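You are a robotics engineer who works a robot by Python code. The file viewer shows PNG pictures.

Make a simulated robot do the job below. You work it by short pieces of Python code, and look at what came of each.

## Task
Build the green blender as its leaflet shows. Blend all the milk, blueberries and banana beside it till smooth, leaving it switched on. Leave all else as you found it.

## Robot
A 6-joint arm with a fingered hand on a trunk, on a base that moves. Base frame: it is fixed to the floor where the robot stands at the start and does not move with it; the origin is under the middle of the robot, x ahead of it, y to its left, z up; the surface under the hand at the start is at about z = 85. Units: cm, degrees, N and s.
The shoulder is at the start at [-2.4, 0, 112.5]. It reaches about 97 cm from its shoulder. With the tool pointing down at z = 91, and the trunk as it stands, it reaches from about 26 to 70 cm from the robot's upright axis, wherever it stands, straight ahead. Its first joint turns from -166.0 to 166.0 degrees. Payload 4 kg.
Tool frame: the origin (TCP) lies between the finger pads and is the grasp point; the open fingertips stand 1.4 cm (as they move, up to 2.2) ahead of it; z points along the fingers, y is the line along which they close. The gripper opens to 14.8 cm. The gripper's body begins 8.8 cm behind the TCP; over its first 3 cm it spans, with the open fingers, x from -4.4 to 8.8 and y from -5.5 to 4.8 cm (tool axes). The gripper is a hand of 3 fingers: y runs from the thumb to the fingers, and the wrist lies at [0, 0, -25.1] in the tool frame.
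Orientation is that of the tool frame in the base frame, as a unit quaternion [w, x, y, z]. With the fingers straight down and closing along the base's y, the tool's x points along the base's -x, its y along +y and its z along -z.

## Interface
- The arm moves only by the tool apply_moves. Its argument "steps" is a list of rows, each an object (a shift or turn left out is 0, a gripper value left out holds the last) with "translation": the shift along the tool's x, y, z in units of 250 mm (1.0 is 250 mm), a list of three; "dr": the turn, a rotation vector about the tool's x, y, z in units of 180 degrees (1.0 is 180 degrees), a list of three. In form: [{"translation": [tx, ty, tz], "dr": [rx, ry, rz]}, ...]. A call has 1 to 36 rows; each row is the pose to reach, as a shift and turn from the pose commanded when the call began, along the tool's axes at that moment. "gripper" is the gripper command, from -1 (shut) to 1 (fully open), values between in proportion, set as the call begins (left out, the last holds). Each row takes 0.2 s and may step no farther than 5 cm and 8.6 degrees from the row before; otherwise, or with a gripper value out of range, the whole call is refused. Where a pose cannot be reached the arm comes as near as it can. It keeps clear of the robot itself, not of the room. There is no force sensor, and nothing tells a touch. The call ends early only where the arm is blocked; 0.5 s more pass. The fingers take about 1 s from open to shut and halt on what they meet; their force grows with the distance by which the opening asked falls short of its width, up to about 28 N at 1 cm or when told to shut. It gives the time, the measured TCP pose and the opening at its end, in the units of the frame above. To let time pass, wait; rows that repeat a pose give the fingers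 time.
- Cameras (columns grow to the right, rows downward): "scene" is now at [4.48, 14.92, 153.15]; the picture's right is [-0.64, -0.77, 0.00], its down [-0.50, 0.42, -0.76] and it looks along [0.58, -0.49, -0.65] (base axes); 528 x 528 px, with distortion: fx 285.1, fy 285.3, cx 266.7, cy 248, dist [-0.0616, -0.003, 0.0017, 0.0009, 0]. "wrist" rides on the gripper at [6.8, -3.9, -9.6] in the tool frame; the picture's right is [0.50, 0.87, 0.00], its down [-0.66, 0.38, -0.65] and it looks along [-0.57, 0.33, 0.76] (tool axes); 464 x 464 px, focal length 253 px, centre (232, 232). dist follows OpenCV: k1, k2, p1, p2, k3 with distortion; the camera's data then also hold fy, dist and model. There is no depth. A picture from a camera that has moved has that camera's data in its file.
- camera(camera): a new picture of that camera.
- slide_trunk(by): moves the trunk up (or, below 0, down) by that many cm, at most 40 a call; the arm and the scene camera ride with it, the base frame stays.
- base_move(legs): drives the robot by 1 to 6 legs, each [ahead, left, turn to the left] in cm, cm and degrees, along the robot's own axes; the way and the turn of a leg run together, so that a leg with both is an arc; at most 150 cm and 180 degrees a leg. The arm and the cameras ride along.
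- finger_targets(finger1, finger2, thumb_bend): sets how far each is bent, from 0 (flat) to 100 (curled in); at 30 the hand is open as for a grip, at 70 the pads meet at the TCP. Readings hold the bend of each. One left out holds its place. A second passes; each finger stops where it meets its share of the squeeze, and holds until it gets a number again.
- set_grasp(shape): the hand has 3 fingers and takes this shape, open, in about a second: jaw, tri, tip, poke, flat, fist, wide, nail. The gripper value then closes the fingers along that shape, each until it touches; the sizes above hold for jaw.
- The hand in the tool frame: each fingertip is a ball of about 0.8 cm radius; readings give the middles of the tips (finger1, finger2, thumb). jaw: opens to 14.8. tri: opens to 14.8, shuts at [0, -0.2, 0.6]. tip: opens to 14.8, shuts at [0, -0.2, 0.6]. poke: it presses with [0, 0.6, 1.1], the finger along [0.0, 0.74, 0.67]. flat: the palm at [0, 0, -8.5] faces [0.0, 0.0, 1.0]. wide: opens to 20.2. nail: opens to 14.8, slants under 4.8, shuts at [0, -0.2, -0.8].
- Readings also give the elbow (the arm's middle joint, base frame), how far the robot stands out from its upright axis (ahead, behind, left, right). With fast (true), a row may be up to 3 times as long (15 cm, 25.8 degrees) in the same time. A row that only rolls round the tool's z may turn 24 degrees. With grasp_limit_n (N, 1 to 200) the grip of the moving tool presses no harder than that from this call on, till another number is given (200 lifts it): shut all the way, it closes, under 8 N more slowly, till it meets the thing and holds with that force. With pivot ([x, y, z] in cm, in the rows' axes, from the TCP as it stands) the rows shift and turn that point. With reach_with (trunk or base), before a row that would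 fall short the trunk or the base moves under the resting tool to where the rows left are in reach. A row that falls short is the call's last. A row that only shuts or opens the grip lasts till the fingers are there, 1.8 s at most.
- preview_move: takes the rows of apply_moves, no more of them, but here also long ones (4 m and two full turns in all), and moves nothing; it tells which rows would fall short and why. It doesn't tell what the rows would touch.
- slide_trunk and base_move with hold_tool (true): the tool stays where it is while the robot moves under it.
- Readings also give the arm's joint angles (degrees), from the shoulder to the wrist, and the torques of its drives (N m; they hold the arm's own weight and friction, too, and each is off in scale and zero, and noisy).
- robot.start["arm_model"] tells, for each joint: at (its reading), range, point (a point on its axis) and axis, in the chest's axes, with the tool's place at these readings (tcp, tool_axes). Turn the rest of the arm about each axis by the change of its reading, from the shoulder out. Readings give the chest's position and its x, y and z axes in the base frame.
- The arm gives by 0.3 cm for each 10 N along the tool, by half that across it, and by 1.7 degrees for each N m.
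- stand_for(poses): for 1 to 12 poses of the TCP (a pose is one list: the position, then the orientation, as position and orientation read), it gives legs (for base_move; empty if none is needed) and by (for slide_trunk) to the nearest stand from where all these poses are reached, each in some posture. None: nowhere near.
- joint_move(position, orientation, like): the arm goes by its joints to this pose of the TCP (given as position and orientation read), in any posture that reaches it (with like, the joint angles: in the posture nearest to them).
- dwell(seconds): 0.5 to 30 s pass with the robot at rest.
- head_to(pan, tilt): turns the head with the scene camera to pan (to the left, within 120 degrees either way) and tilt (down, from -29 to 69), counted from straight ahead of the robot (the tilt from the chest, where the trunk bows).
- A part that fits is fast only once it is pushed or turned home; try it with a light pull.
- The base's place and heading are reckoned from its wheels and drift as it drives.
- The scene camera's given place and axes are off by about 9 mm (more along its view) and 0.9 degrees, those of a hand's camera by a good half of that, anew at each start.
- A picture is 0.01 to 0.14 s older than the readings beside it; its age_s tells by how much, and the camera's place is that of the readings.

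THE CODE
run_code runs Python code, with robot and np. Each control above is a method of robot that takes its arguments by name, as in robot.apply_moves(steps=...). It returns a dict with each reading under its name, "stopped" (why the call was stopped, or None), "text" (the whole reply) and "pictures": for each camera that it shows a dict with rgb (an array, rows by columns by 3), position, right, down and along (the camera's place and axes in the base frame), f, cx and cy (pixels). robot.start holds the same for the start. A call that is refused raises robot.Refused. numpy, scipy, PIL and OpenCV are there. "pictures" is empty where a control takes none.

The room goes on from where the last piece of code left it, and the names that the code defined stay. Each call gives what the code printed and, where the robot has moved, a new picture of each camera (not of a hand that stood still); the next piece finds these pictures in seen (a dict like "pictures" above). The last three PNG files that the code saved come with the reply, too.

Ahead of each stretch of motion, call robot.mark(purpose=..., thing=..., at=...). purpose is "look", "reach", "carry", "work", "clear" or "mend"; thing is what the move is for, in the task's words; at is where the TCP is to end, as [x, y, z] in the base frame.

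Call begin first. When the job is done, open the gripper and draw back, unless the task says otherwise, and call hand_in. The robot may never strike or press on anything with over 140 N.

Request:
begin()

```text
The code runs in /workdir/runs/start0.
time_s: 0.0
position: [39.1, -24.6, 113.47]
orientation: [-0.001, 0.0, 1.0, 0.0]
width: 14.79
shape: jaw
bend: [30.0, 30.0, 30.0]
fingertips: [[7.08, 4.11, 0.55], [-7.09, 4.14, 0.64], [-0.02, -8.25, 0.7]]
joint angles: [33.2, 10.7, 0.0, 93.6, 4.4, 69.4, -124.6]
joint torques: [-0.22, -13.83, 0.2, -7.76, 0.09, -0.16, -0.01]
elbow: [11.08, -5.93, 147.19]
trunk travel left (down, up): [-27.5, 4.2]
robot x, y, heading: [-0.2, -0.03, 0.1]
stands out: [47.4, 27.8, 36.3, 33.8]
chest position: [-5.46, -0.06, 112.87]
chest axes: [[0.9912, 0.0, -0.1322], [0.0, 1.0, 0.0], [0.1322, 0.0, 0.9912]]
head pan, tilt: [-40.0, 40.3]
at 0 s; pictures: scene, wrist
```

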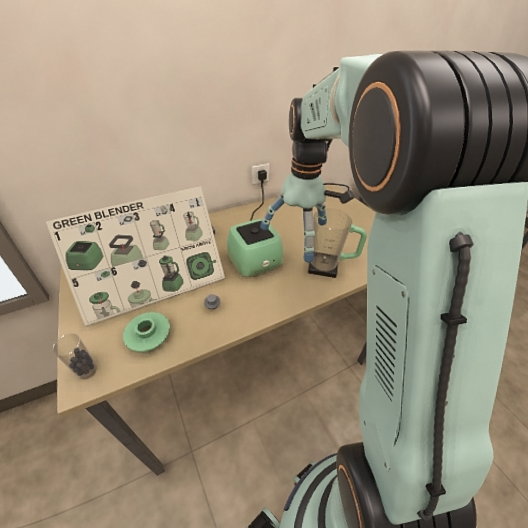

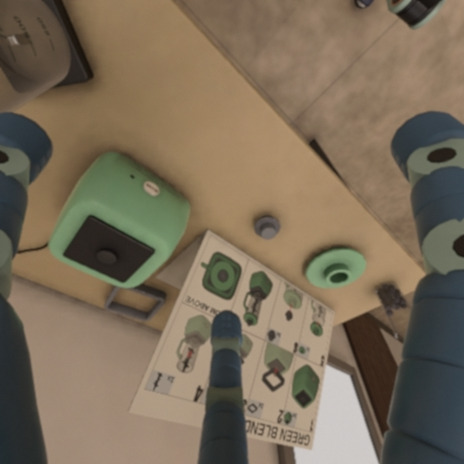

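```python
from PIL import Image
import cv2, json
print(robot.start.keys())
print({k:v for k,v in robot.start.items() if k not in('pictures','text')})
for k,p in robot.start['pictures'].items():
    print(k,{a:b for a,b in p.items() if a!='rgb'})
def up(rgb,box,s,name):
    im=Image.fromarray(rgb).crop(box); im=im.resize((int(im.width*s),int(im.height*s)),Image.LANCZOS); im.save(name)
P=robot.start['pictures']
up(P['scene']['rgb'],(35,175,245,335),5,'a.png')
Image.fromarray(P['wrist']['rgb']).crop((120,220,350,460)).rotate(180).resize((230*4,240*4),Image.LANCZOS).save('b.png')
up(P['scene']['rgb'],(190,150,400,330),5,'c.png')
```

```text
dict_keys(['stopped', 'text', 'time_s', 'position', 'orientation', 'width', 'shape', 'bend', 'fingertips', 'joint angles', 'joint torques', 'elbow', 'trunk travel left (down, up)', 'robot x, y, heading', 'stands out', 'chest position', 'chest axes', 'head pan, tilt', 'pictures', 'arm_model'])
{'stopped': None, 'time_s': 0.0, 'position': [39.1, -24.6, 113.47], 'orientation': [-0.001, 0.0, 1.0, 0.0], 'width': 14.79, 'shape': 'jaw', 'bend': [30.0, 30.0, 30.0], 'fingertips': [[7.08, 4.11, 0.55], [-7.09, 4.14, 0.64], [-0.02, -8.25, 0.7]], 'joint angles': [33.2, 10.7, 0.0, 93.6, 4.4, 69.4, -124.6], 'joint torques': [-0.22, -13.83, 0.2, -7.76, 0.09, -0.16, -0.01], 'elbow': [11.08, -5.93, 147.19], 'trunk travel left (down, up)': [-27.5, 4.2], 'robot x, y, heading': [-0.2, -0.03, 0.1], 'stands out': [47.4, 27.8, 36.3, 33.8], 'chest position': [-5.46, -0.06, 112.87], 'chest axes': [[0.9912, 0.0, -0.1322], [0.0, 1.0, 0.0], [0.1322, 0.0, 0.9912]], 'head pan, tilt': [-40.0, 40.3], 'arm_model': {'at': [33.21, 10.68, 0.0, 93.64, 4.45, 69.36, -124.56], 'range': [[-164.0, 164.0], [-84.0, 118.0], [0.0, 0.0], [2.0, 147.0], [-164.0, 164.0], [-115.0, 115.0],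 [-172.0, 172.0]], 'point': [[3.0, 0.0, -16.75], [3.0, 0.0, 0.0], [4.74, -1.14, 11.04], [11.93, -5.85, 36.09], [21.68, -12.23, 37.03], [40.74, -24.71, 31.22], [41.66, -24.71, 24.28]], 'axis': [[0.0, 0.0, -1.0], [0.5478, 0.8366, 0.0], [0.0, 0.0, 0.0], [0.5478, 0.8366, 0.0], [0.8106, -0.5307, -0.2474], [0.5622, 0.8236, 0.0751], [0.1324, 0.0, -0.9912]], 'slides': [False, False, False, False, False, False, False], 'tcp': [44.05, -24.71, 6.37], 'tool_axes': [[-0.9912, -0.0001, -0.1324], [-0.0001, 1.0, 0.0], [0.1324, 0.0, -0.9912]]}}
scene {'position': array([  4.48,  14.92, 153.15]), 'right': array([-0.6422, -0.7665,  0.    ]), 'down': array([-0.4957,  0.4153, -0.7628]), 'along': array([ 0.5847, -0.4899, -0.6467]), 'f': 285.1, 'cx': 266.7, 'cy': 248.0, 'fy': 285.3, 'dist': array([-0.0616, -0.003 ,  0.0017,  0.0009,  0.    ]), 'model': 'radial', 'age_s': 0.027}
wrist {'position': array([ 32.26, -28.63, 123.02]), 'right': array([-0.5003,  0.8659, -0.0009]), 'down': array([0.6544, 0.3788, 0.6545]), 'along': array([ 0.5669,  0.3268, -0.7561]), 'f': 253.3, 'cx': 232.0, 'cy': 232.0, 'age_s': 0.038}
at 0 s; pictures: a.png, b.png, c.png
```

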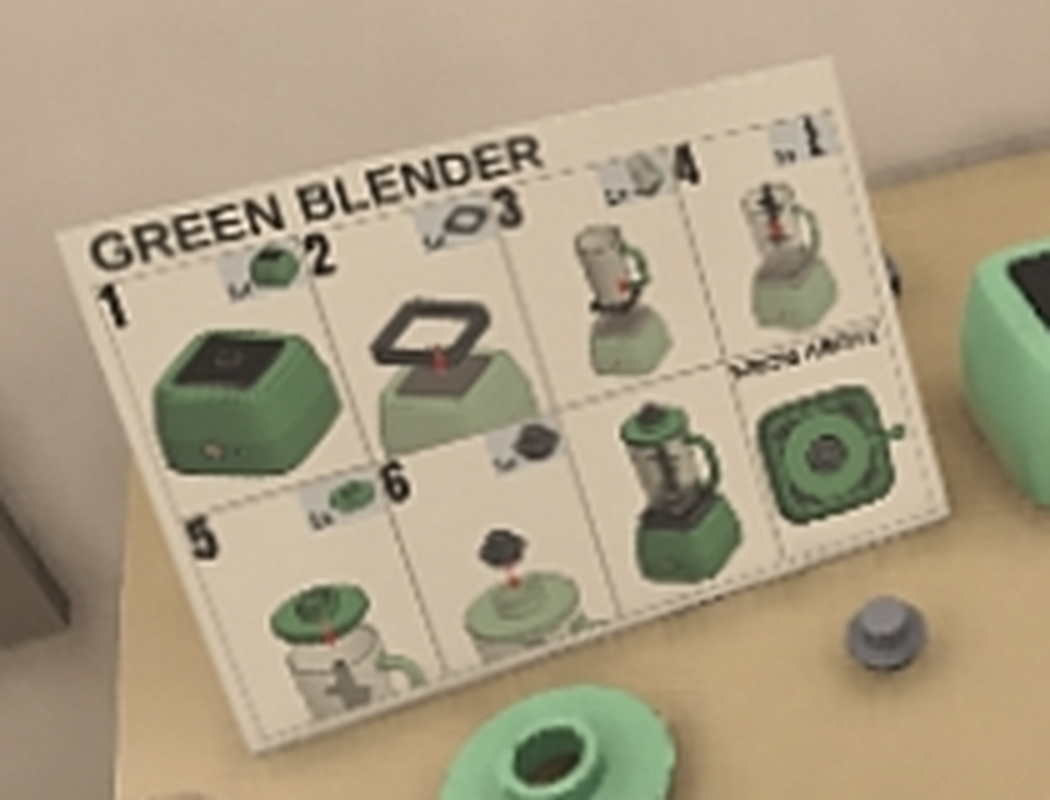

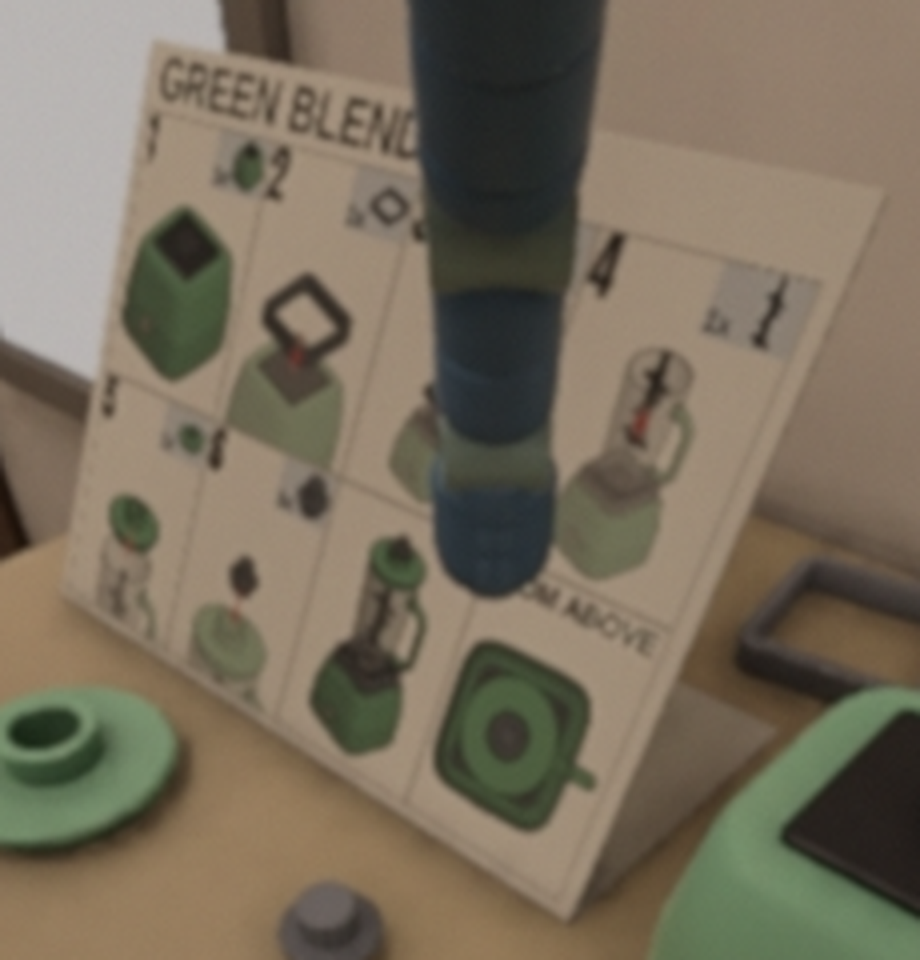

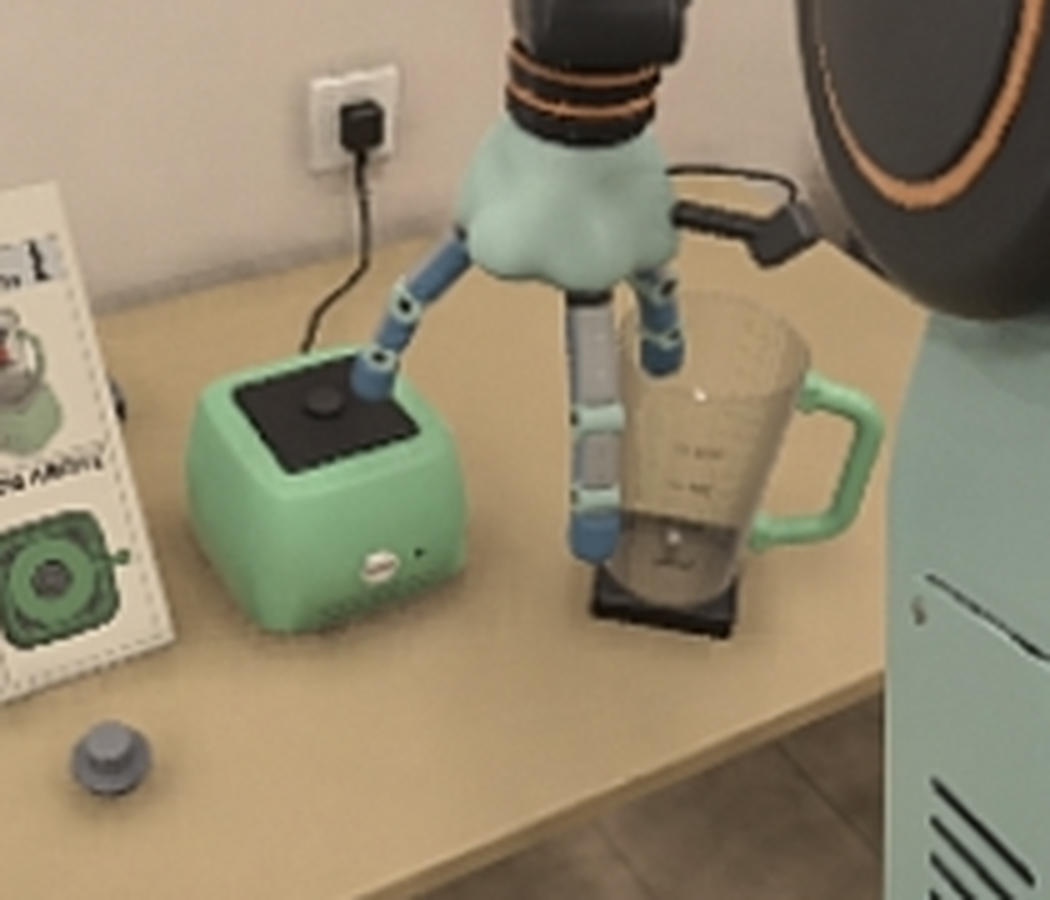

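```python
from scipy.spatial.transform import Rotation as Rot
def ray(p,u,v):
    if 'dist' in p:
        K=np.array([[p['f'],0,p['cx']],[0,p.get('fy',p['f']),p['cy']],[0,0,1]])
        x,y=cv2.undistortPoints(np.array([[[u,v]]],float),K,np.array(p['dist']))[0,0]
    else:
        x,y=(u-p['cx'])/p['f'],(v-p['cy'])/p['f']
    d=x*np.array(p['right'])+y*np.array(p['down'])+np.array(p['along'])
    return np.array(p['position'],float),d/np.linalg.norm(d)
def hit(p,u,v,z):
    o,d=ray(p,u,v); return o+d*(z-o[2])/d[2]
def proj(p,X):
    X=np.atleast_2d(np.array(X,float))-np.array(p['position'])
    c=np.stack([X@p['right'],X@p['down'],X@p['along']],1)
    K=np.array([[p['f'],0,p['cx']],[0,p.get('fy',p['f']),p['cy']],[0,0,1]])
    uv,_=cv2.projectPoints(c,np.zeros(3),np.zeros(3),K,np.array(p.get('dist',np.zeros(5)),float))
    return uv[:,0,:]
def tri(obs):
    A=np.zeros((3,3));b=np.zeros(3)
    rs=[ray(*o) for o in obs]
    for o,d in rs:
        M=np.eye(3)-np.outer(d,d);A+=M;b+=M@o
    X=np.linalg.solve(A,b)
    return X,[round(float(np.linalg.norm(np.cross(X-o,d))),2) for o,d in rs]
np.set_printoptions(precision=2,suppress=True)
S0=P['scene'];W0=P['wrist']
print('cap',tri([(S0,212,300),(W0,267,229)]))
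print('lid',tri([(S0,145,326),(W0,338,276)]))
print('coupler',tri([(S0,254.5,230),(W0,107,257)]))
print('button',tri([(S0,265.5,263.5),(W0,151,188)]))
print('leaflet BR',tri([(S0,225,278),(W0,208,230)]))
for n,(u,v) in dict(tfl=(58,411),tfr=(366,285),tbl=(62,262),berries=(86,373),jug=(324,268)).items(): print(n,hit(S0,u,v,85))
robot.mark(purpose='look',thing='milk, banana and blade',at=[39.1,-24.6,113.5])
r=robot.head_to(pan=-5,tilt=42)
print(r['text'])
```

```text
cap (array([56.  , -7.5 , 86.86]), [0.46, 0.46])
lid (array([57.91, 11.77, 89.04]), [0.6, 0.6])
coupler (array([ 65.71, -31.01,  96.46]), [0.19, 0.19])
button (array([ 57.57, -29.25,  87.57]), [0.25, 0.25])
leaflet BR (array([ 63.14, -16.43,  84.77]), [0.21, 0.21])
tfl [52.7  37.13 85.  ]
tfr [ 31.4  -49.44  85.  ]
tbl [107.86  25.12  85.  ]
berries [58.19 29.05 85.  ]
jug [ 45.41 -44.95  85.  ]
time_s: 1.4
position: [39.11, -24.6, 113.47]
orientation: [-0.001, 0.0, 1.0, 0.0]
width: 14.79
shape: jaw
bend: [30.0, 30.0, 30.0]
fingertips: [[7.08, 4.11, 0.55], [-7.09, 4.14, 0.64], [-0.02, -8.25, 0.7]]
joint angles: [33.2, 10.7, 0.0, 93.6, 4.4, 69.4, -124.6]
joint torques: [-0.15, -14.04, 0.41, -7.31, -0.01, -0.07, 0.02]
elbow: [11.08, -5.93, 147.19]
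trunk travel left (down, up): [-27.5, 4.2]
robot x, y, heading: [-0.2, -0.03, 0.1]
stands out: [47.4, 27.8, 34.2, 33.8]
chest position: [-5.46, -0.06, 112.87]
chest axes: [[0.9912, 0.0, -0.1322], [0.0, 1.0, 0.0], [0.1322, 0.0, 0.9912]]
head pan, tilt: [-5.0, 42.1]
at 1 s; pictures: scene, wrist
```

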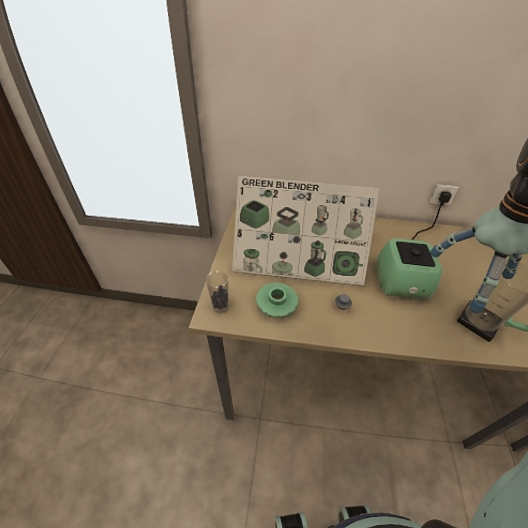

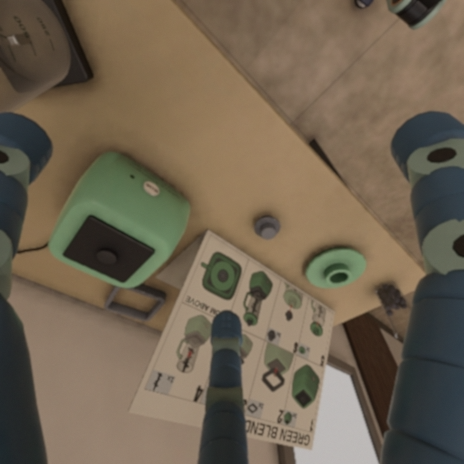

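```python
S1=seen['scene']
up(S1['rgb'],(225,170,385,292),7,'a.png')
up(S1['rgb'],(190,255,370,335),6,'b.png')
up(S1['rgb'],(370,175,528,365),5,'c.png')
print({a:b for a,b in S1.items() if a!='rgb'})
for n,(u,v) in dict(tfl=(190,326),tfr=(527,364),tbl=(232,217),tb=(420,221),berries=(221,305)).items(): print(n,hit(S1,u,v,85))
for uv in [(106,306),(149,320),(164,296),(119,283)]: print(hit(W0,*uv,86))
```

```text
{'position': array([  6.5 ,  20.18, 152.86]), 'right': array([-0.09, -1.  ,  0.  ]), 'down': array([-0.67,  0.06, -0.74]), 'along': array([ 0.74, -0.07, -0.67]), 'f': 285.1, 'cx': 266.7, 'cy': 248.0, 'fy': 285.3, 'dist': array([-0.06, -0.  ,  0.  ,  0.  ,  0.  ]), 'model': 'radial', 'age_s': 0.034}
tfl [51.44 37.37 85.  ]
tfr [ 31.23 -49.36  85.  ]
tbl [101.26  25.94  85.  ]
tb [ 92.28 -49.75  85.  ]
berries [57.86 29.05 85.  ]
[ 98.3  -28.19  86.  ]
[ 99.39 -16.39  86.  ]
[ 86.59 -16.71  86.  ]
[ 86.96 -27.63  86.  ]
at 1 s; pictures: a.png, b.png, c.png
```

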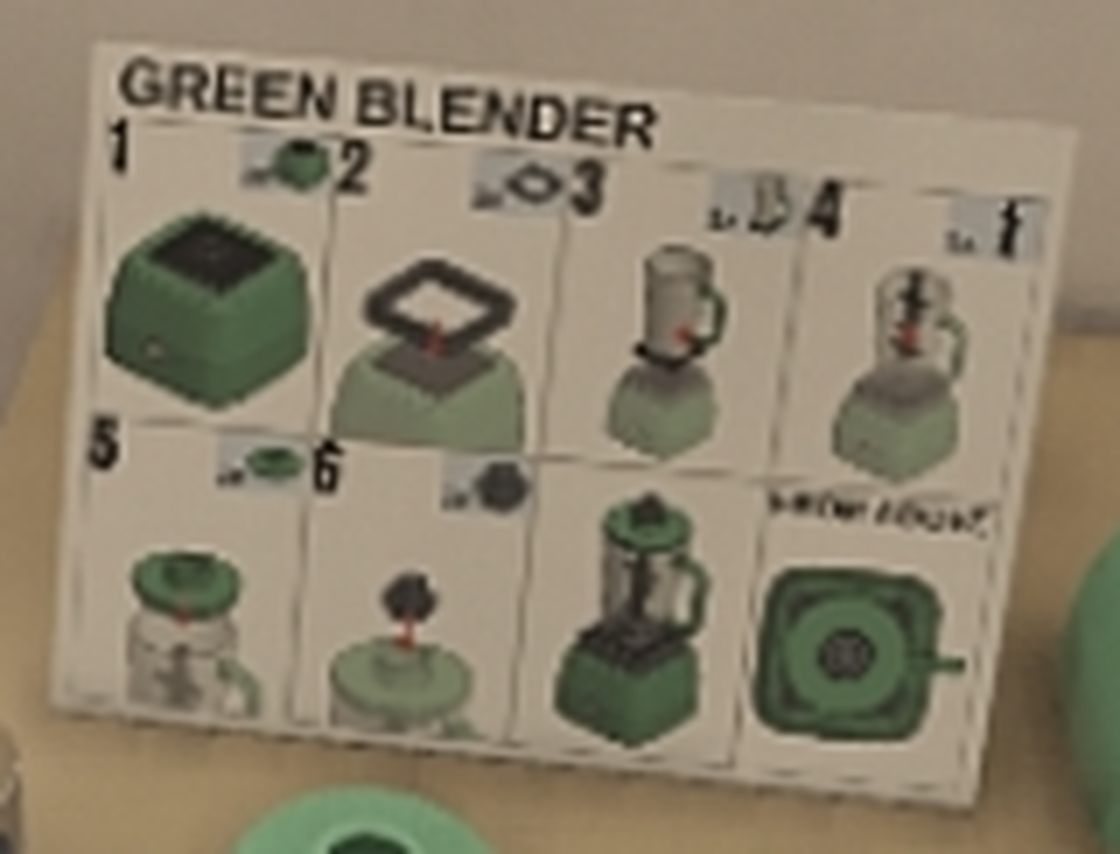

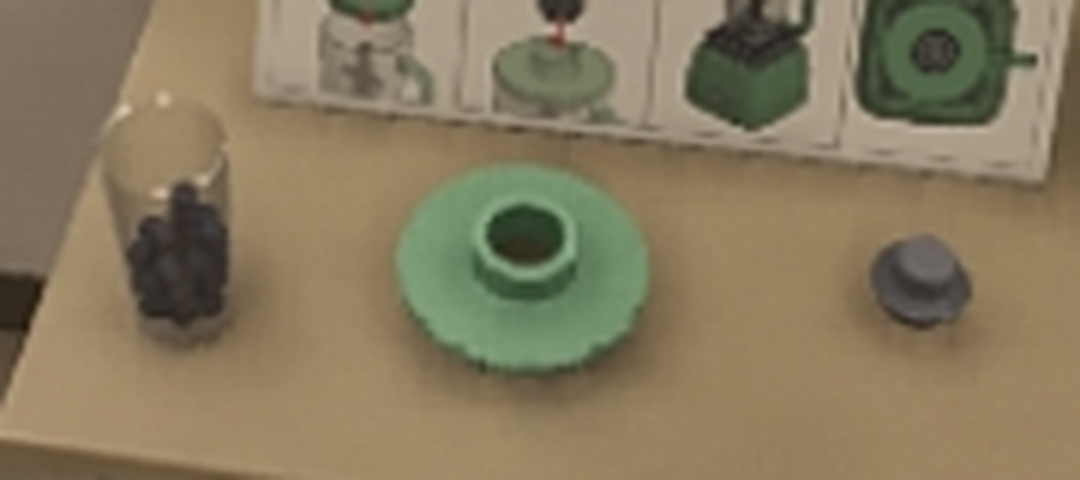

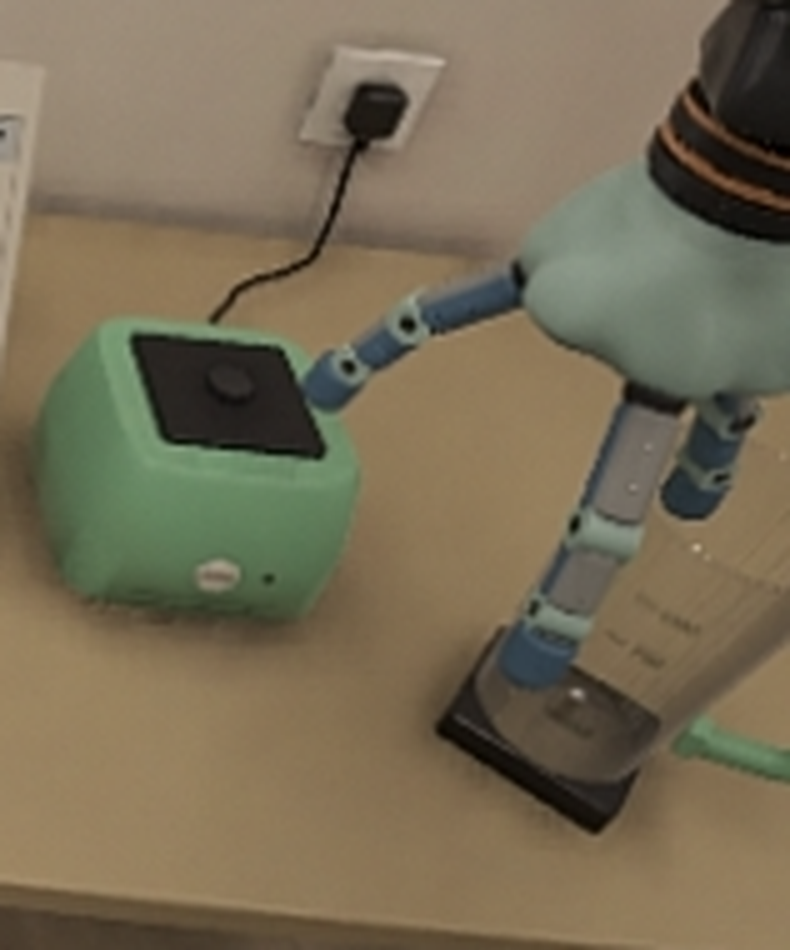

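```python
print(hit(S0,355,199,85), hit(S1,291,520,8),hit(S1,355,512,8),hit(S1,228,418,0),hit(S1,467,446,0),hit(S1,517,448,0))
r=robot.head_to(pan=-72,tilt=40)
```

```text
[ 66.77 -91.2   85.  ] [11.88 10.52  8.  ] [ 11.64 -14.52   8.  ] [53.5  35.09 -0.  ] [ 28.66 -76.4    0.  ] [  23.38 -101.08    0.  ]
at 3 s; pictures: scene, wrist
```

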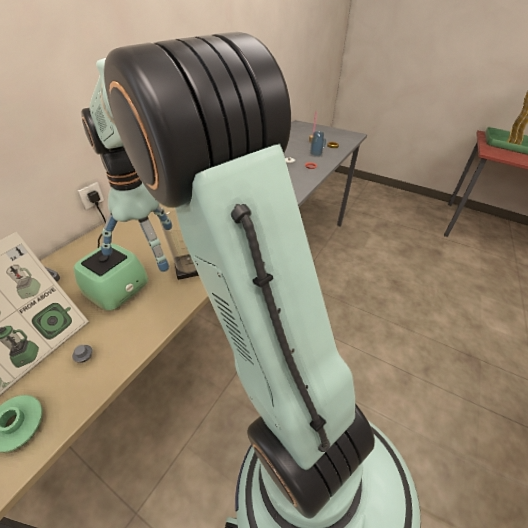

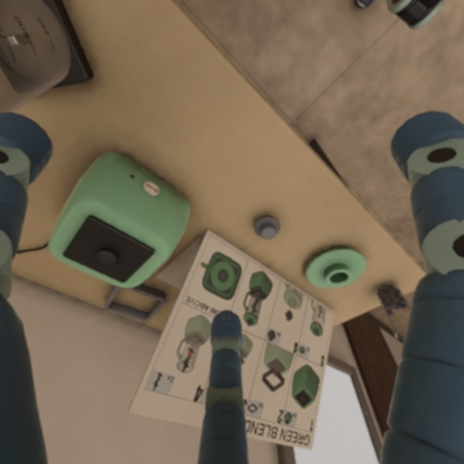

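```python
S2=seen['scene']
up(S2['rgb'],(270,100,390,200),7,'a.png')
r=robot.head_to(pan=-25,tilt=66)
S3=r['pictures']['scene'] if r['pictures'] else robot.camera(camera='scene')['pictures']['scene']
print(robot.stand_for(poses=[[92,-22,87,0,0,1,0]]))
print(tri([(S0,261,173),(S1,444,194),(S2,90,196)]))
```

```text
{'stopped': None, 'text': 'legs: [[45.0, 0.0, 0.0]]\nby: -20.0', 'legs': [[45.0, 0.0, 0.0]], 'by': -20.0, 'pictures': {}}
(array([ 86.28, -50.48, 103.09]), [0.21, 1.83, 1.64])
at 5 s; pictures: scene, wrist, a.png
```

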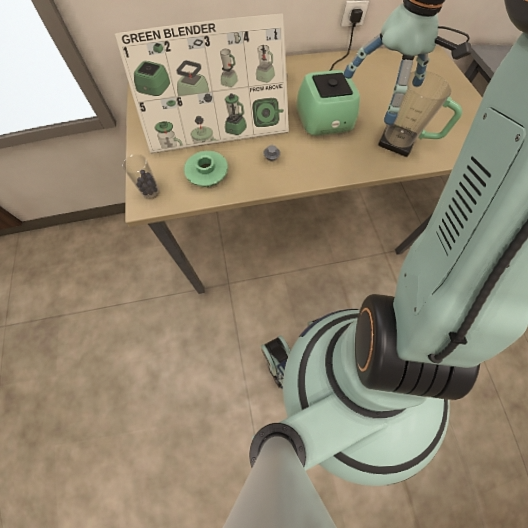

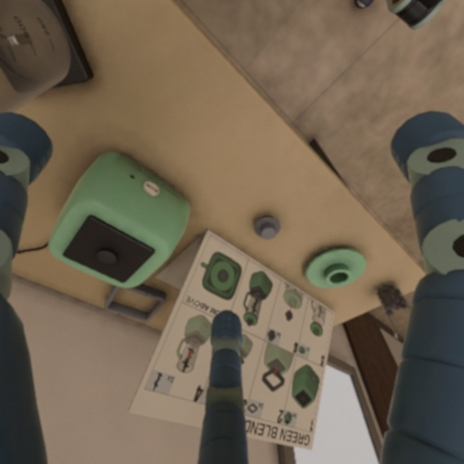

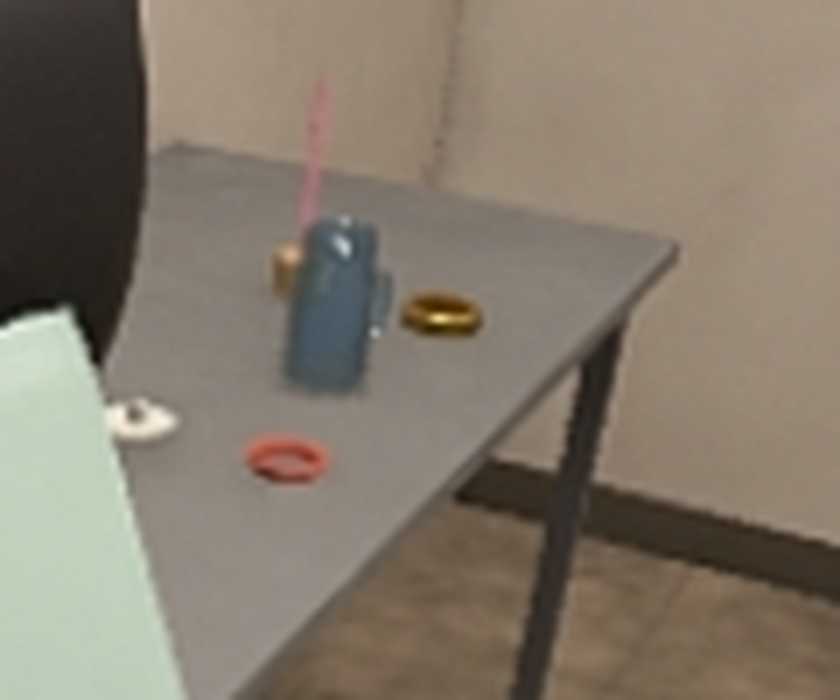

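```python
S3=seen['scene']
print({a:b for a,b in S3.items() if a!='rgb'})
up(S3['rgb'],(280,0,520,200),4.5,'a.png')
up(S3['rgb'],(105,5,305,205),5.5,'b.png')
up(S3['rgb'],(240,280,480,500),4,'c.png')
for n,(u,v) in dict(tfl=(126,218),tfr=(448,170),tbr=(446,49),tb=(290,56),tr=(478,95)).items(): print(n,hit(S3,u,v,85))
for z in (95,88,80):
    print(z,[hit(S3,u,v,z).round(1) for u,v in [(283,390),(305,328),(345,309),(449,420),(390,485),(320,465)]])
print(tri([(S1,291,516),(S3,272,340)]))
```

```text
{'position': array([  3.09,  18.26, 149.52]), 'right': array([-0.42, -0.91,  0.  ]), 'down': array([-0.83,  0.39, -0.41]), 'along': array([ 0.37, -0.17, -0.91]), 'f': 285.1, 'cx': 266.7, 'cy': 248.0, 'fy': 285.3, 'dist': array([-0.06, -0.  ,  0.  ,  0.  ,  0.  ]), 'model': 'radial', 'age_s': 0.025}
tfl [52.78 36.2  85.  ]
tfr [ 29.36 -52.55  85.  ]
tbr [ 77.65 -95.25  85.  ]
tb [ 96.21 -34.73  85.  ]
tr [ 51.35 -86.83  85.  ]
95 [array([-0.5, 16.8, 95. ]), array([ 7.2,  8.4, 95. ]), array([ 7.1, -0.2, 95. ]), array([-17.5,  -6.7,  95. ]), array([-20.7,   7.7,  95. ]), array([-13.2,  16.4,  95. ])]
88 [array([-1. , 16.6, 88. ]), array([ 7.8,  7.2, 88. ]), array([ 7.6, -2.6, 88. ]), array([-20.1,  -9.9,  88. ]), array([-23.8,   6.3,  88. ]), array([-15.2,  16.2,  88. ])]
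80 [array([-1.5, 16.4, 80. ]), array([ 8.4,  5.7, 80. ]), array([ 8.2, -5.3, 80. ]), array([-23.1, -13.6,  80. ]), array([-27.3,   4.8,  80. ]), array([-17.6,  15.9,  80. ])]
(array([10.78, 13.43, 61.31]), [0.54, 0.54])
at 5 s; pictures: a.png, b.png, c.png
```

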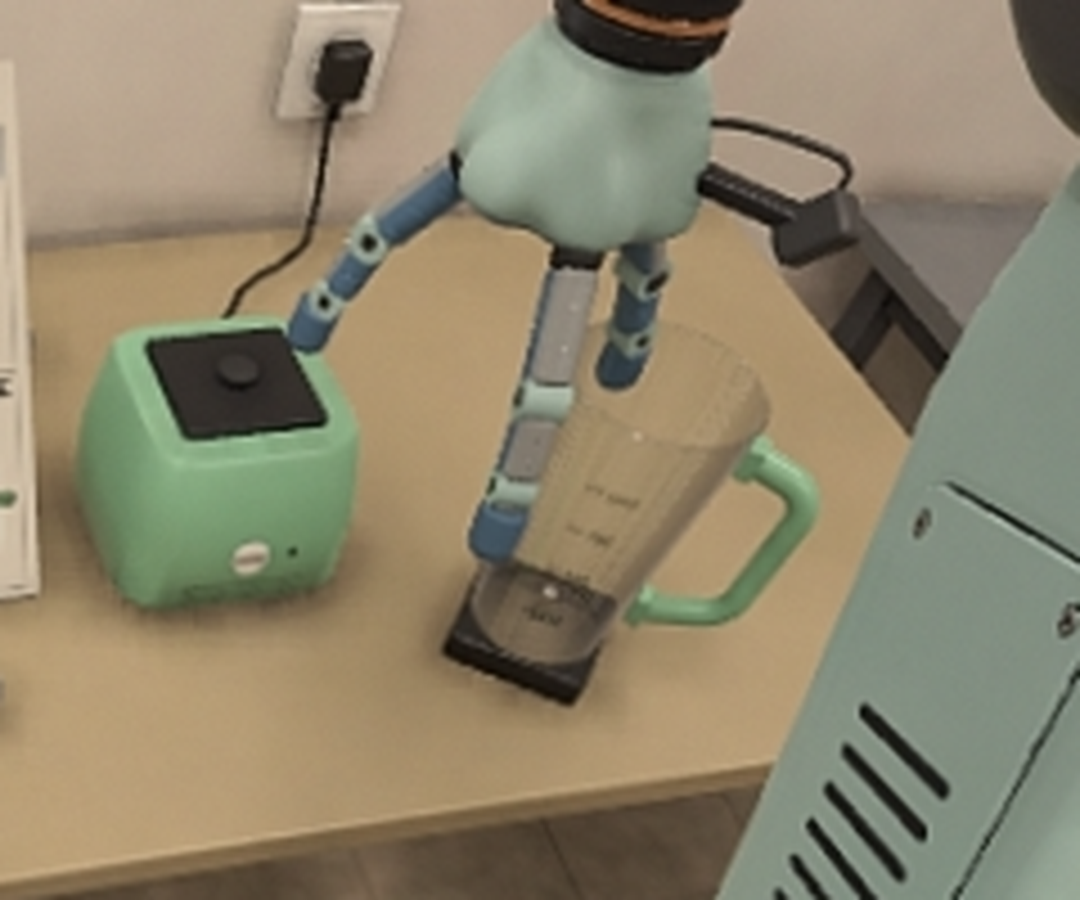

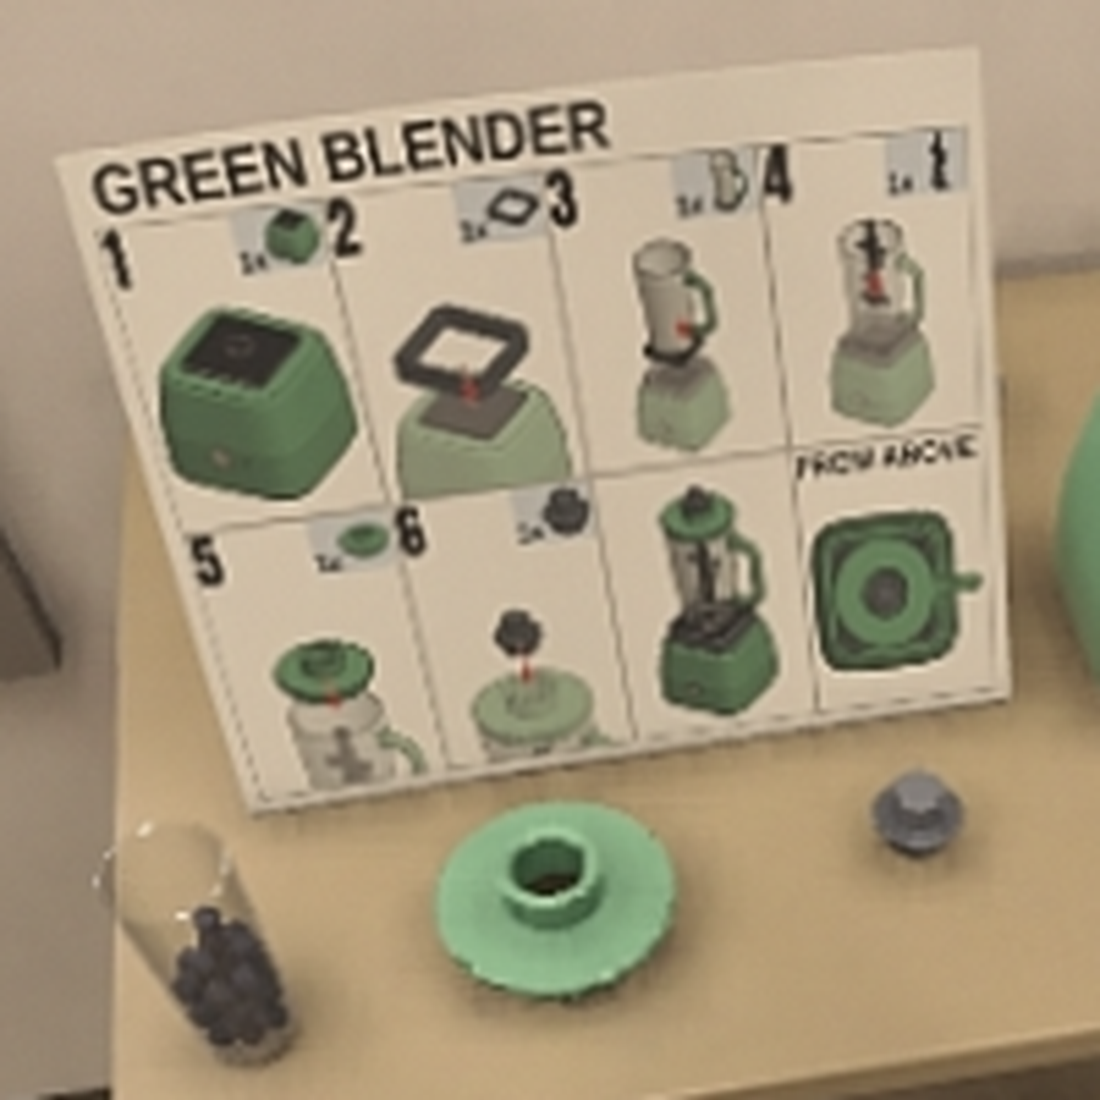

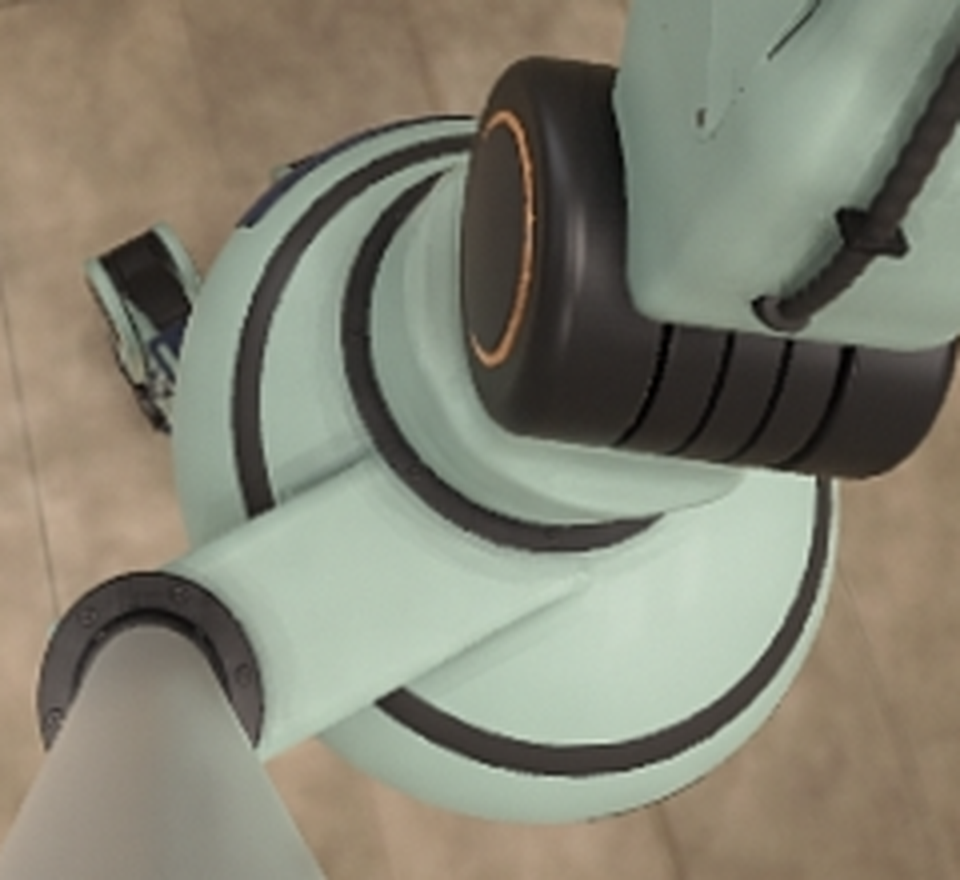

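```python
for n,o in dict(TL=[(S0,46,220),(S1,238.5,176),(S3,115,33.5),(W0,311,450)],TR=[(S0,201,186),(S1,379,188),(S3,283,13.5),(W0,130,412)],BL=[(S0,86,325),(S1,232.5,271),(S3,150.5,153),(W0,335,310)],BR=[(S0,225,278),(S1,364,285),(S3,289,131.5),(W0,208,230)]).items(): print(n,tri(o))
print('stand foot',hit(W0,157,277,85))
# plate corners
pl=dict(FL=[(S0,247.6,244.6),(S1,403.4,263.4),(S3,321.5,97.6),(W0,155,250)],FR=[(S0,273.8,236.4),(S1,435,266.6),(S3,352.8,94),(W0,91,214)],BL=[(S0,236.6,228),(S1,396.4,242),(S3,312.5,76),(W0,125,283)],BR=[(S1,426.6,244.4),(S3,342,73),(W0,63,255)])
for n,o in pl.items(): print(n,tri(o))
up(W0['rgb'],(30,130,220,330),5,'a.png')
up(W0['rgb'],(290,220,430,350),7,'b.png')
```

```text
TL (array([ 84.7 ,  21.09, 112.6 ]), [1.08, 1.0, 0.81, 0.03])
TR (array([ 75.87, -19.46, 111.83]), [0.6, 1.15, 0.88, 0.97])
BL (array([70.7 , 24.9 , 86.12]), [1.07, 0.83, 0.62, 0.61])
BR (array([ 62.81, -16.43,  84.39]), [0.71, 0.89, 0.78, 0.29])
stand foot [ 81.68 -20.44  85.  ]
FL (array([ 61.11, -25.1 ,  95.28]), [0.63, 0.95, 0.78, 0.74])
FR (array([ 59.87, -34.99,  94.29]), [0.66, 1.0, 0.84, 0.72])
BL (array([ 69.75, -26.87,  96.09]), [0.56, 1.22, 0.86, 1.03])
BR (array([ 68.46, -36.69,  95.19]), [1.0, 0.73, 1.31])
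at 5 s; pictures: a.png, b.png
```

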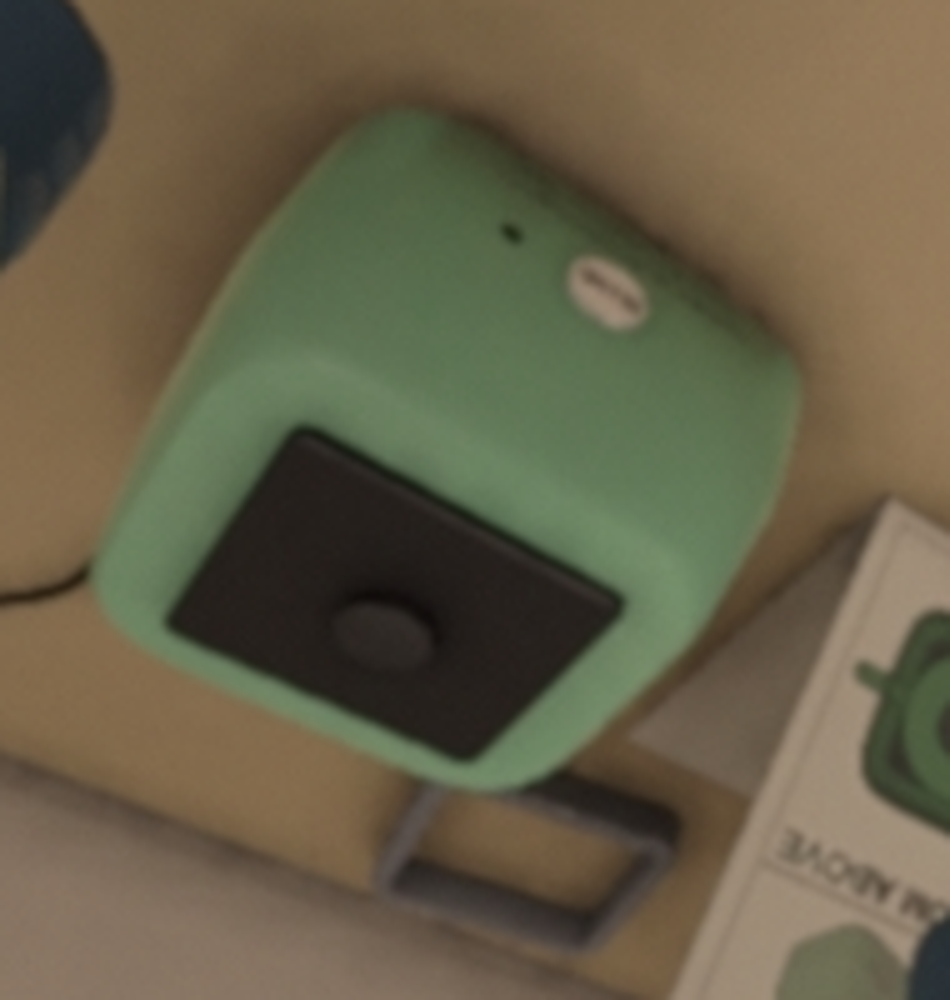

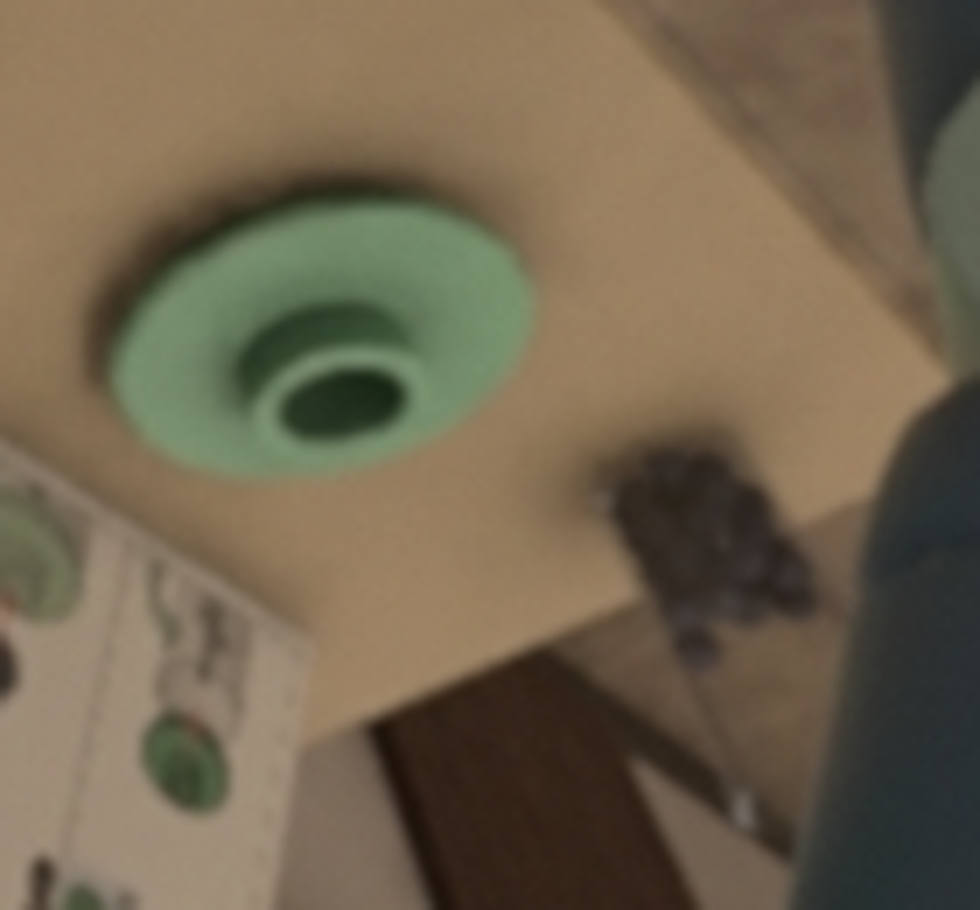

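```python
from scipy.optimize import least_squares
from scipy.spatial.transform import Slerp
AM=robot.start['arm_model']
def q2R(q): return Rot.from_quat([q[1],q[2],q[3],q[0]])
def R2q(R):
    x,y,z,w=R.as_quat(); return [float(w),float(x),float(y),float(z)]
def fk_chest(q):
    T=np.eye(4); pts=[]
    for i in range(7):
        p=np.array(AM['point'][i]);a=np.array(AM['axis'][i])
        pts.append(T[:3,:3]@p+T[:3,3])
        if i==2: continue
        R=Rot.from_rotvec(a/np.linalg.norm(a)*np.radians(q[i]-AM['at'][i])).as_matrix()
        M=np.eye(4);M[:3,:3]=R;M[:3,3]=p-R@p;T=T@M
    return T[:3,:3]@np.array(AM['tcp'])+T[:3,3], T[:3,:3]@np.array(AM['tool_axes']).T, np.array(pts)
def chest_of(r): return np.array(r['chest position']),np.array(r['chest axes']).T
def chest_at(x,y,h,cp=(-5.26,0,112.87),pitch=7.6):
    Rz=Rot.from_euler('z',h,degrees=True).as_matrix()
    return np.array([x,y,0])+Rz@np.array(cp), Rz@Rot.from_euler('y',pitch,degrees=True).as_matrix()
def fk(q,ch):
    p,R,pts=fk_chest(q); return ch[0]+ch[1]@p, ch[1]@R, ch[0]+pts@ch[1].T
IDX=[0,1,3,4,5,6]
def ik(p,R,ch,q0):
    lo=np.array([AM['range'][i][0] for i in IDX]);hi=np.array([AM['range'][i][1] for i in IDX])
    def full(x): q=np.zeros(7);q[IDX]=x;return q
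    def f(x):
        pp,RR,_=fk(full(x),ch)
        return np.r_[pp-p,30*(Rot.from_matrix(RR)*R.inv()).as_rotvec()]
    s=least_squares(f,np.clip(np.array(q0,float)[IDX],lo+.01,hi-.01),bounds=(lo,hi))
    return full(s.x),float(np.linalg.norm(s.fun))
TH=-13.0
def Rz(a): return Rot.from_euler('z',a,degrees=True)
def T2B(n,t,z=0): return Rz(TH).apply([n,t,z])
def B2T(p): return Rz(-TH).apply(p)
RD=q2R([0,0,1,0])
def Rdown(yaw,tilt=0,taz=0):
    # tool down, y axis at azimuth 90+yaw; fingers tilted by tilt toward azimuth taz
    ax=np.array([np.sin(np.radians(taz)),-np.cos(np.radians(taz)),0])
    return Rot.from_rotvec(ax*np.radians(tilt))*Rz(yaw)*RD
ST={'r':robot.start,'p':np.array(robot.start['position']),'R':q2R(robot.start['orientation'])}
def sync(r):
    ST['r']=r;ST['p']=np.array(r['position']);ST['R']=q2R(r['orientation'])
def show(r):
    print('t',r['time_s'],'pos',r['position'],'T',B2T(r['position']).round(2),'q',r['orientation'],'w',r['width'],'bend',r['bend'],'stop',r['stopped'])
    print('  J',r['joint angles'],'tq',r['joint torques'],'base',r['robot x, y, heading'],'trunk',r['trunk travel left (down, up)'])
def path(wps,step=4.0,astep=7.5,ease=True,start=None):
    p0,R0=start or (ST['p'],ST['R']); out=[]
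    for w in wps:
        p1=np.array(w[0],float);R1=w[1] if w[1] is not None else R0
        st=w[2] if len(w)>2 else step
        n=max(1,int(np.ceil(np.linalg.norm(p1-p0)/st-1e-6)),int(np.ceil(np.degrees((R1*R0.inv()).magnitude())/astep-1e-6)))
        sl=Slerp([0,1],Rot.concatenate([R0,R1]))
        for k in range(1,n+1): out.append((p0+(p1-p0)*k/n,sl(k/n)))
        p0,R0=p1,R1
    return out
def rows(ps):
    p0,R0=ST['p'],ST['R']
    return [{'translation':(R0.inv().apply(p-p0)/25).tolist(),'dr':((R0.inv()*R).as_rotvec()/np.pi).tolist()} for p,R in ps]
def run(ps,**kw):
    r=None
    for i in range(0,len(ps),36):
        c=ps[i:i+36]
        r=robot.apply_moves(steps=rows(c),**kw); kw.pop('gripper',None)
        ST['r']=r
        if r['stopped']:
            print('STOPPED',r['stopped']); sync(r); break
        ST['p'],ST['R']=c[-1]
    show(r)
    e=np.array(r['position'])-ST['p']; print('  err',e.round(2),'rot',np.degrees((q2R(r['orientation'])*ST['R'].inv()).as_rotvec()).round(2))
    return r
def go(wps,step=4.0,astep=7.5,**kw): return run(path(wps,step,astep),**kw)
def prev(wps,**kw):
    ps=[(np.array(w[0],float),w[1]) for w in wps]
    print(robot.preview_move(steps=rows(ps),**kw)['text'])
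def G(w): return float(np.clip(2*w/14.8-1,-1,1))
def cam(n): return robot.camera(camera=n)['pictures'][n]
q0=robot.start['joint angles']
print(fk(q0,chest_of(robot.start))[0])
for n,p in dict(frame=(92.8,-22.2,85),blender=(65,-31,95),jug=(45.4,-45,85),leafTR=(75.9,-19.5,112),leafBR=(62.8,-16.4,85),leafTL=(84.7,21,112),foot=(81.7,-20.4,85),lid=(57.9,11.8,89),cap=(56,-7.5,87),berries=(58,29,85),FL=(52,37,85),FR=(30,-51,85),BR=(77.6,-95,85),B=(96.2,-34.7,85)).items(): print(n,B2T(p).round(1))
for (bn,bt) in [(22,-20),(22,-10)]:
  b=T2B(bn,bt);ch=chest_at(b[0],b[1],TH)
  for yaw,tilt in [(TH,0),(TH,15),(TH,25),(TH+90,15),(TH-90,15),(TH-90,25)]:
    q,e=ik(T2B(90,-3,87),Rdown(yaw,tilt,TH),ch,[0,50,0,40,0,80,-160+TH-yaw+ (0 if yaw>=TH else 0)])
    print(bn,bt,yaw-TH,tilt,q.round(0),round(e,2),B2T(fk(q,ch)[2][[3,5]]).round(0).tolist())
```

```text
[ 39.04 -24.78 113.37]
frame [95.4 -0.8 85. ]
blender [ 70.3 -15.6  95. ]
jug [ 54.4 -33.6  85. ]
leafTR [ 78.3  -1.9 112. ]
leafBR [64.9 -1.9 85. ]
leafTL [ 77.8  39.5 112. ]
foot [84.2 -1.5 85. ]
lid [53.8 24.5 89. ]
cap [56.3  5.3 87. ]
berries [50.  41.3 85. ]
FL [42.3 47.7 85. ]
FR [ 40.7 -42.9  85. ]
BR [ 97.  -75.1  85. ]
B [101.5 -12.2  85. ]
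22 -20 0.0 0 [-14.  74.   0.  18.  -2.  80. -76.] 0.0 [[56.0, -11.0, 114.0], [90.0, -3.0, 112.0]]
22 -20 0.0 15 [-15.  55.   0.  61.  -8.  43. -70.] 0.0 [[54.0, -12.0, 127.0], [84.0, -3.0, 111.0]]
22 -20 0.0 25 [-16.  50.   0.  74. -20.  26. -59.] 0.0 [[52.0, -11.0, 130.0], [79.0, -3.0, 110.0]]
22 -20 90.0 15 [ -15.   55.    0.   61.   -8.   43. -160.] 0.0 [[54.0, -12.0, 127.0], [84.0, -3.0, 111.0]]
22 -20 -90.0 15 [-15.  55.   0.  61.  -8.  43.  20.] 0.0 [[54.0, -12.0, 127.0], [84.0, -3.0, 111.0]]
22 -20 -90.0 25 [-16.  50.   0.  74. -20.  26.  31.] 0.0 [[52.0, -11.0, 130.0], [79.0, -3.0, 110.0]]
22 -10 0.0 0 [ -6.  65.   0.  37.  -1.  70. -84.] 0.0 [[56.0, -6.0, 120.0], [90.0, -3.0, 112.0]]
22 -10 0.0 15 [ -6.  51.   0.  67.  -4.  39. -81.] 0.0 [[54.0, -7.0, 129.0], [84.0, -3.0, 111.0]]
22 -10 0.0 25 [ -7.  47.   0.  80. -10.  21. -75.] 0.0 [[52.0, -7.0, 131.0], [79.0, -3.0, 110.0]]
22 -10 90.0 15 [  -6.   51.    0.   67.   -4.   39. -171.] 0.0 [[54.0, -7.0, 129.0], [84.0, -3.0, 111.0]]
22 -10 -90.0 15 [-6. 51.  0. 67. -4. 39.  9.] 0.0 [[54.0, -7.0, 129.0], [84.0, -3.0, 111.0]]
22 -10 -90.0 25 [ -7.  47.   0.  80. -10.  21.  15.] 0.0 [[52.0, -7.0, 131.0], [79.0, -3.0, 110.0]]
at 5 s; pictures: none, as the robot has not moved
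```

```python
robot.mark(purpose='reach',thing='blender frame (gasket)',at=[92,-27.5,87])
r=go([((42,3,123),Rdown(13,10,13))],step=4.5,gripper=G(6))
r=robot.head_to(pan=-45,tilt=48)
```

```text
t 6.6 pos [41.81, 2.91, 123.01] T [ 40.08  12.24 123.01] q [0.086, -0.112, 0.99, 0.009] w 5.78 bend [59.0, 59.0, 53.0] stop None
  J [-3.2, -5.1, 0.0, 97.3, 1.1, 70.5, -100.1] tq [-1.89, -10.36, 0.2, -7.78, 0.06, -0.2, 0.08] base [-0.2, -0.03, 0.1] trunk [-27.5, 4.2]
  err [-0.19 -0.09  0.01] rot [-0.1   0.06 -0.1 ]
at 8 s; pictures: scene, wrist
```

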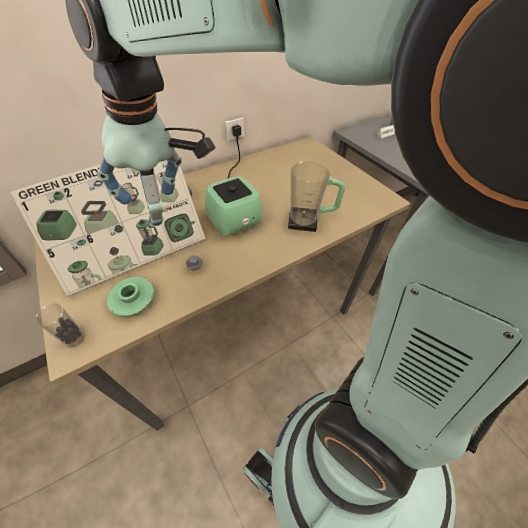

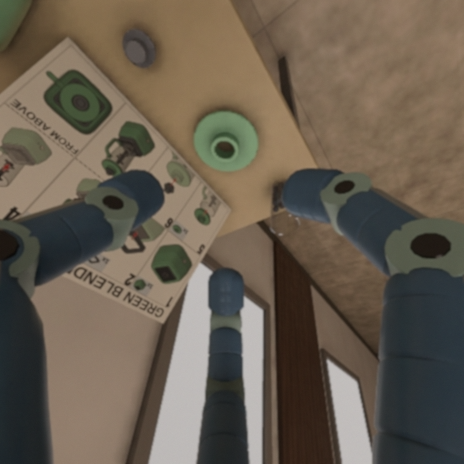

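```python
S4=seen['scene'];W1=seen['wrist']
Image.fromarray(W1['rgb']).crop((0,30,240,270)).resize((1200,1200),Image.LANCZOS).rotate(215,Image.BICUBIC).save('a.png')
up(S4['rgb'],(195,120,415,250),5,'b.png')
up(S4['rgb'],(90,80,230,230),6,'c.png')
print(ST['r']['fingertips'])
```

```text
[[2.65, 1.55, 0.46], [-2.6, 1.42, 0.4], [-0.01, -3.76, 0.44]]
at 8 s; pictures: a.png, b.png, c.png
```

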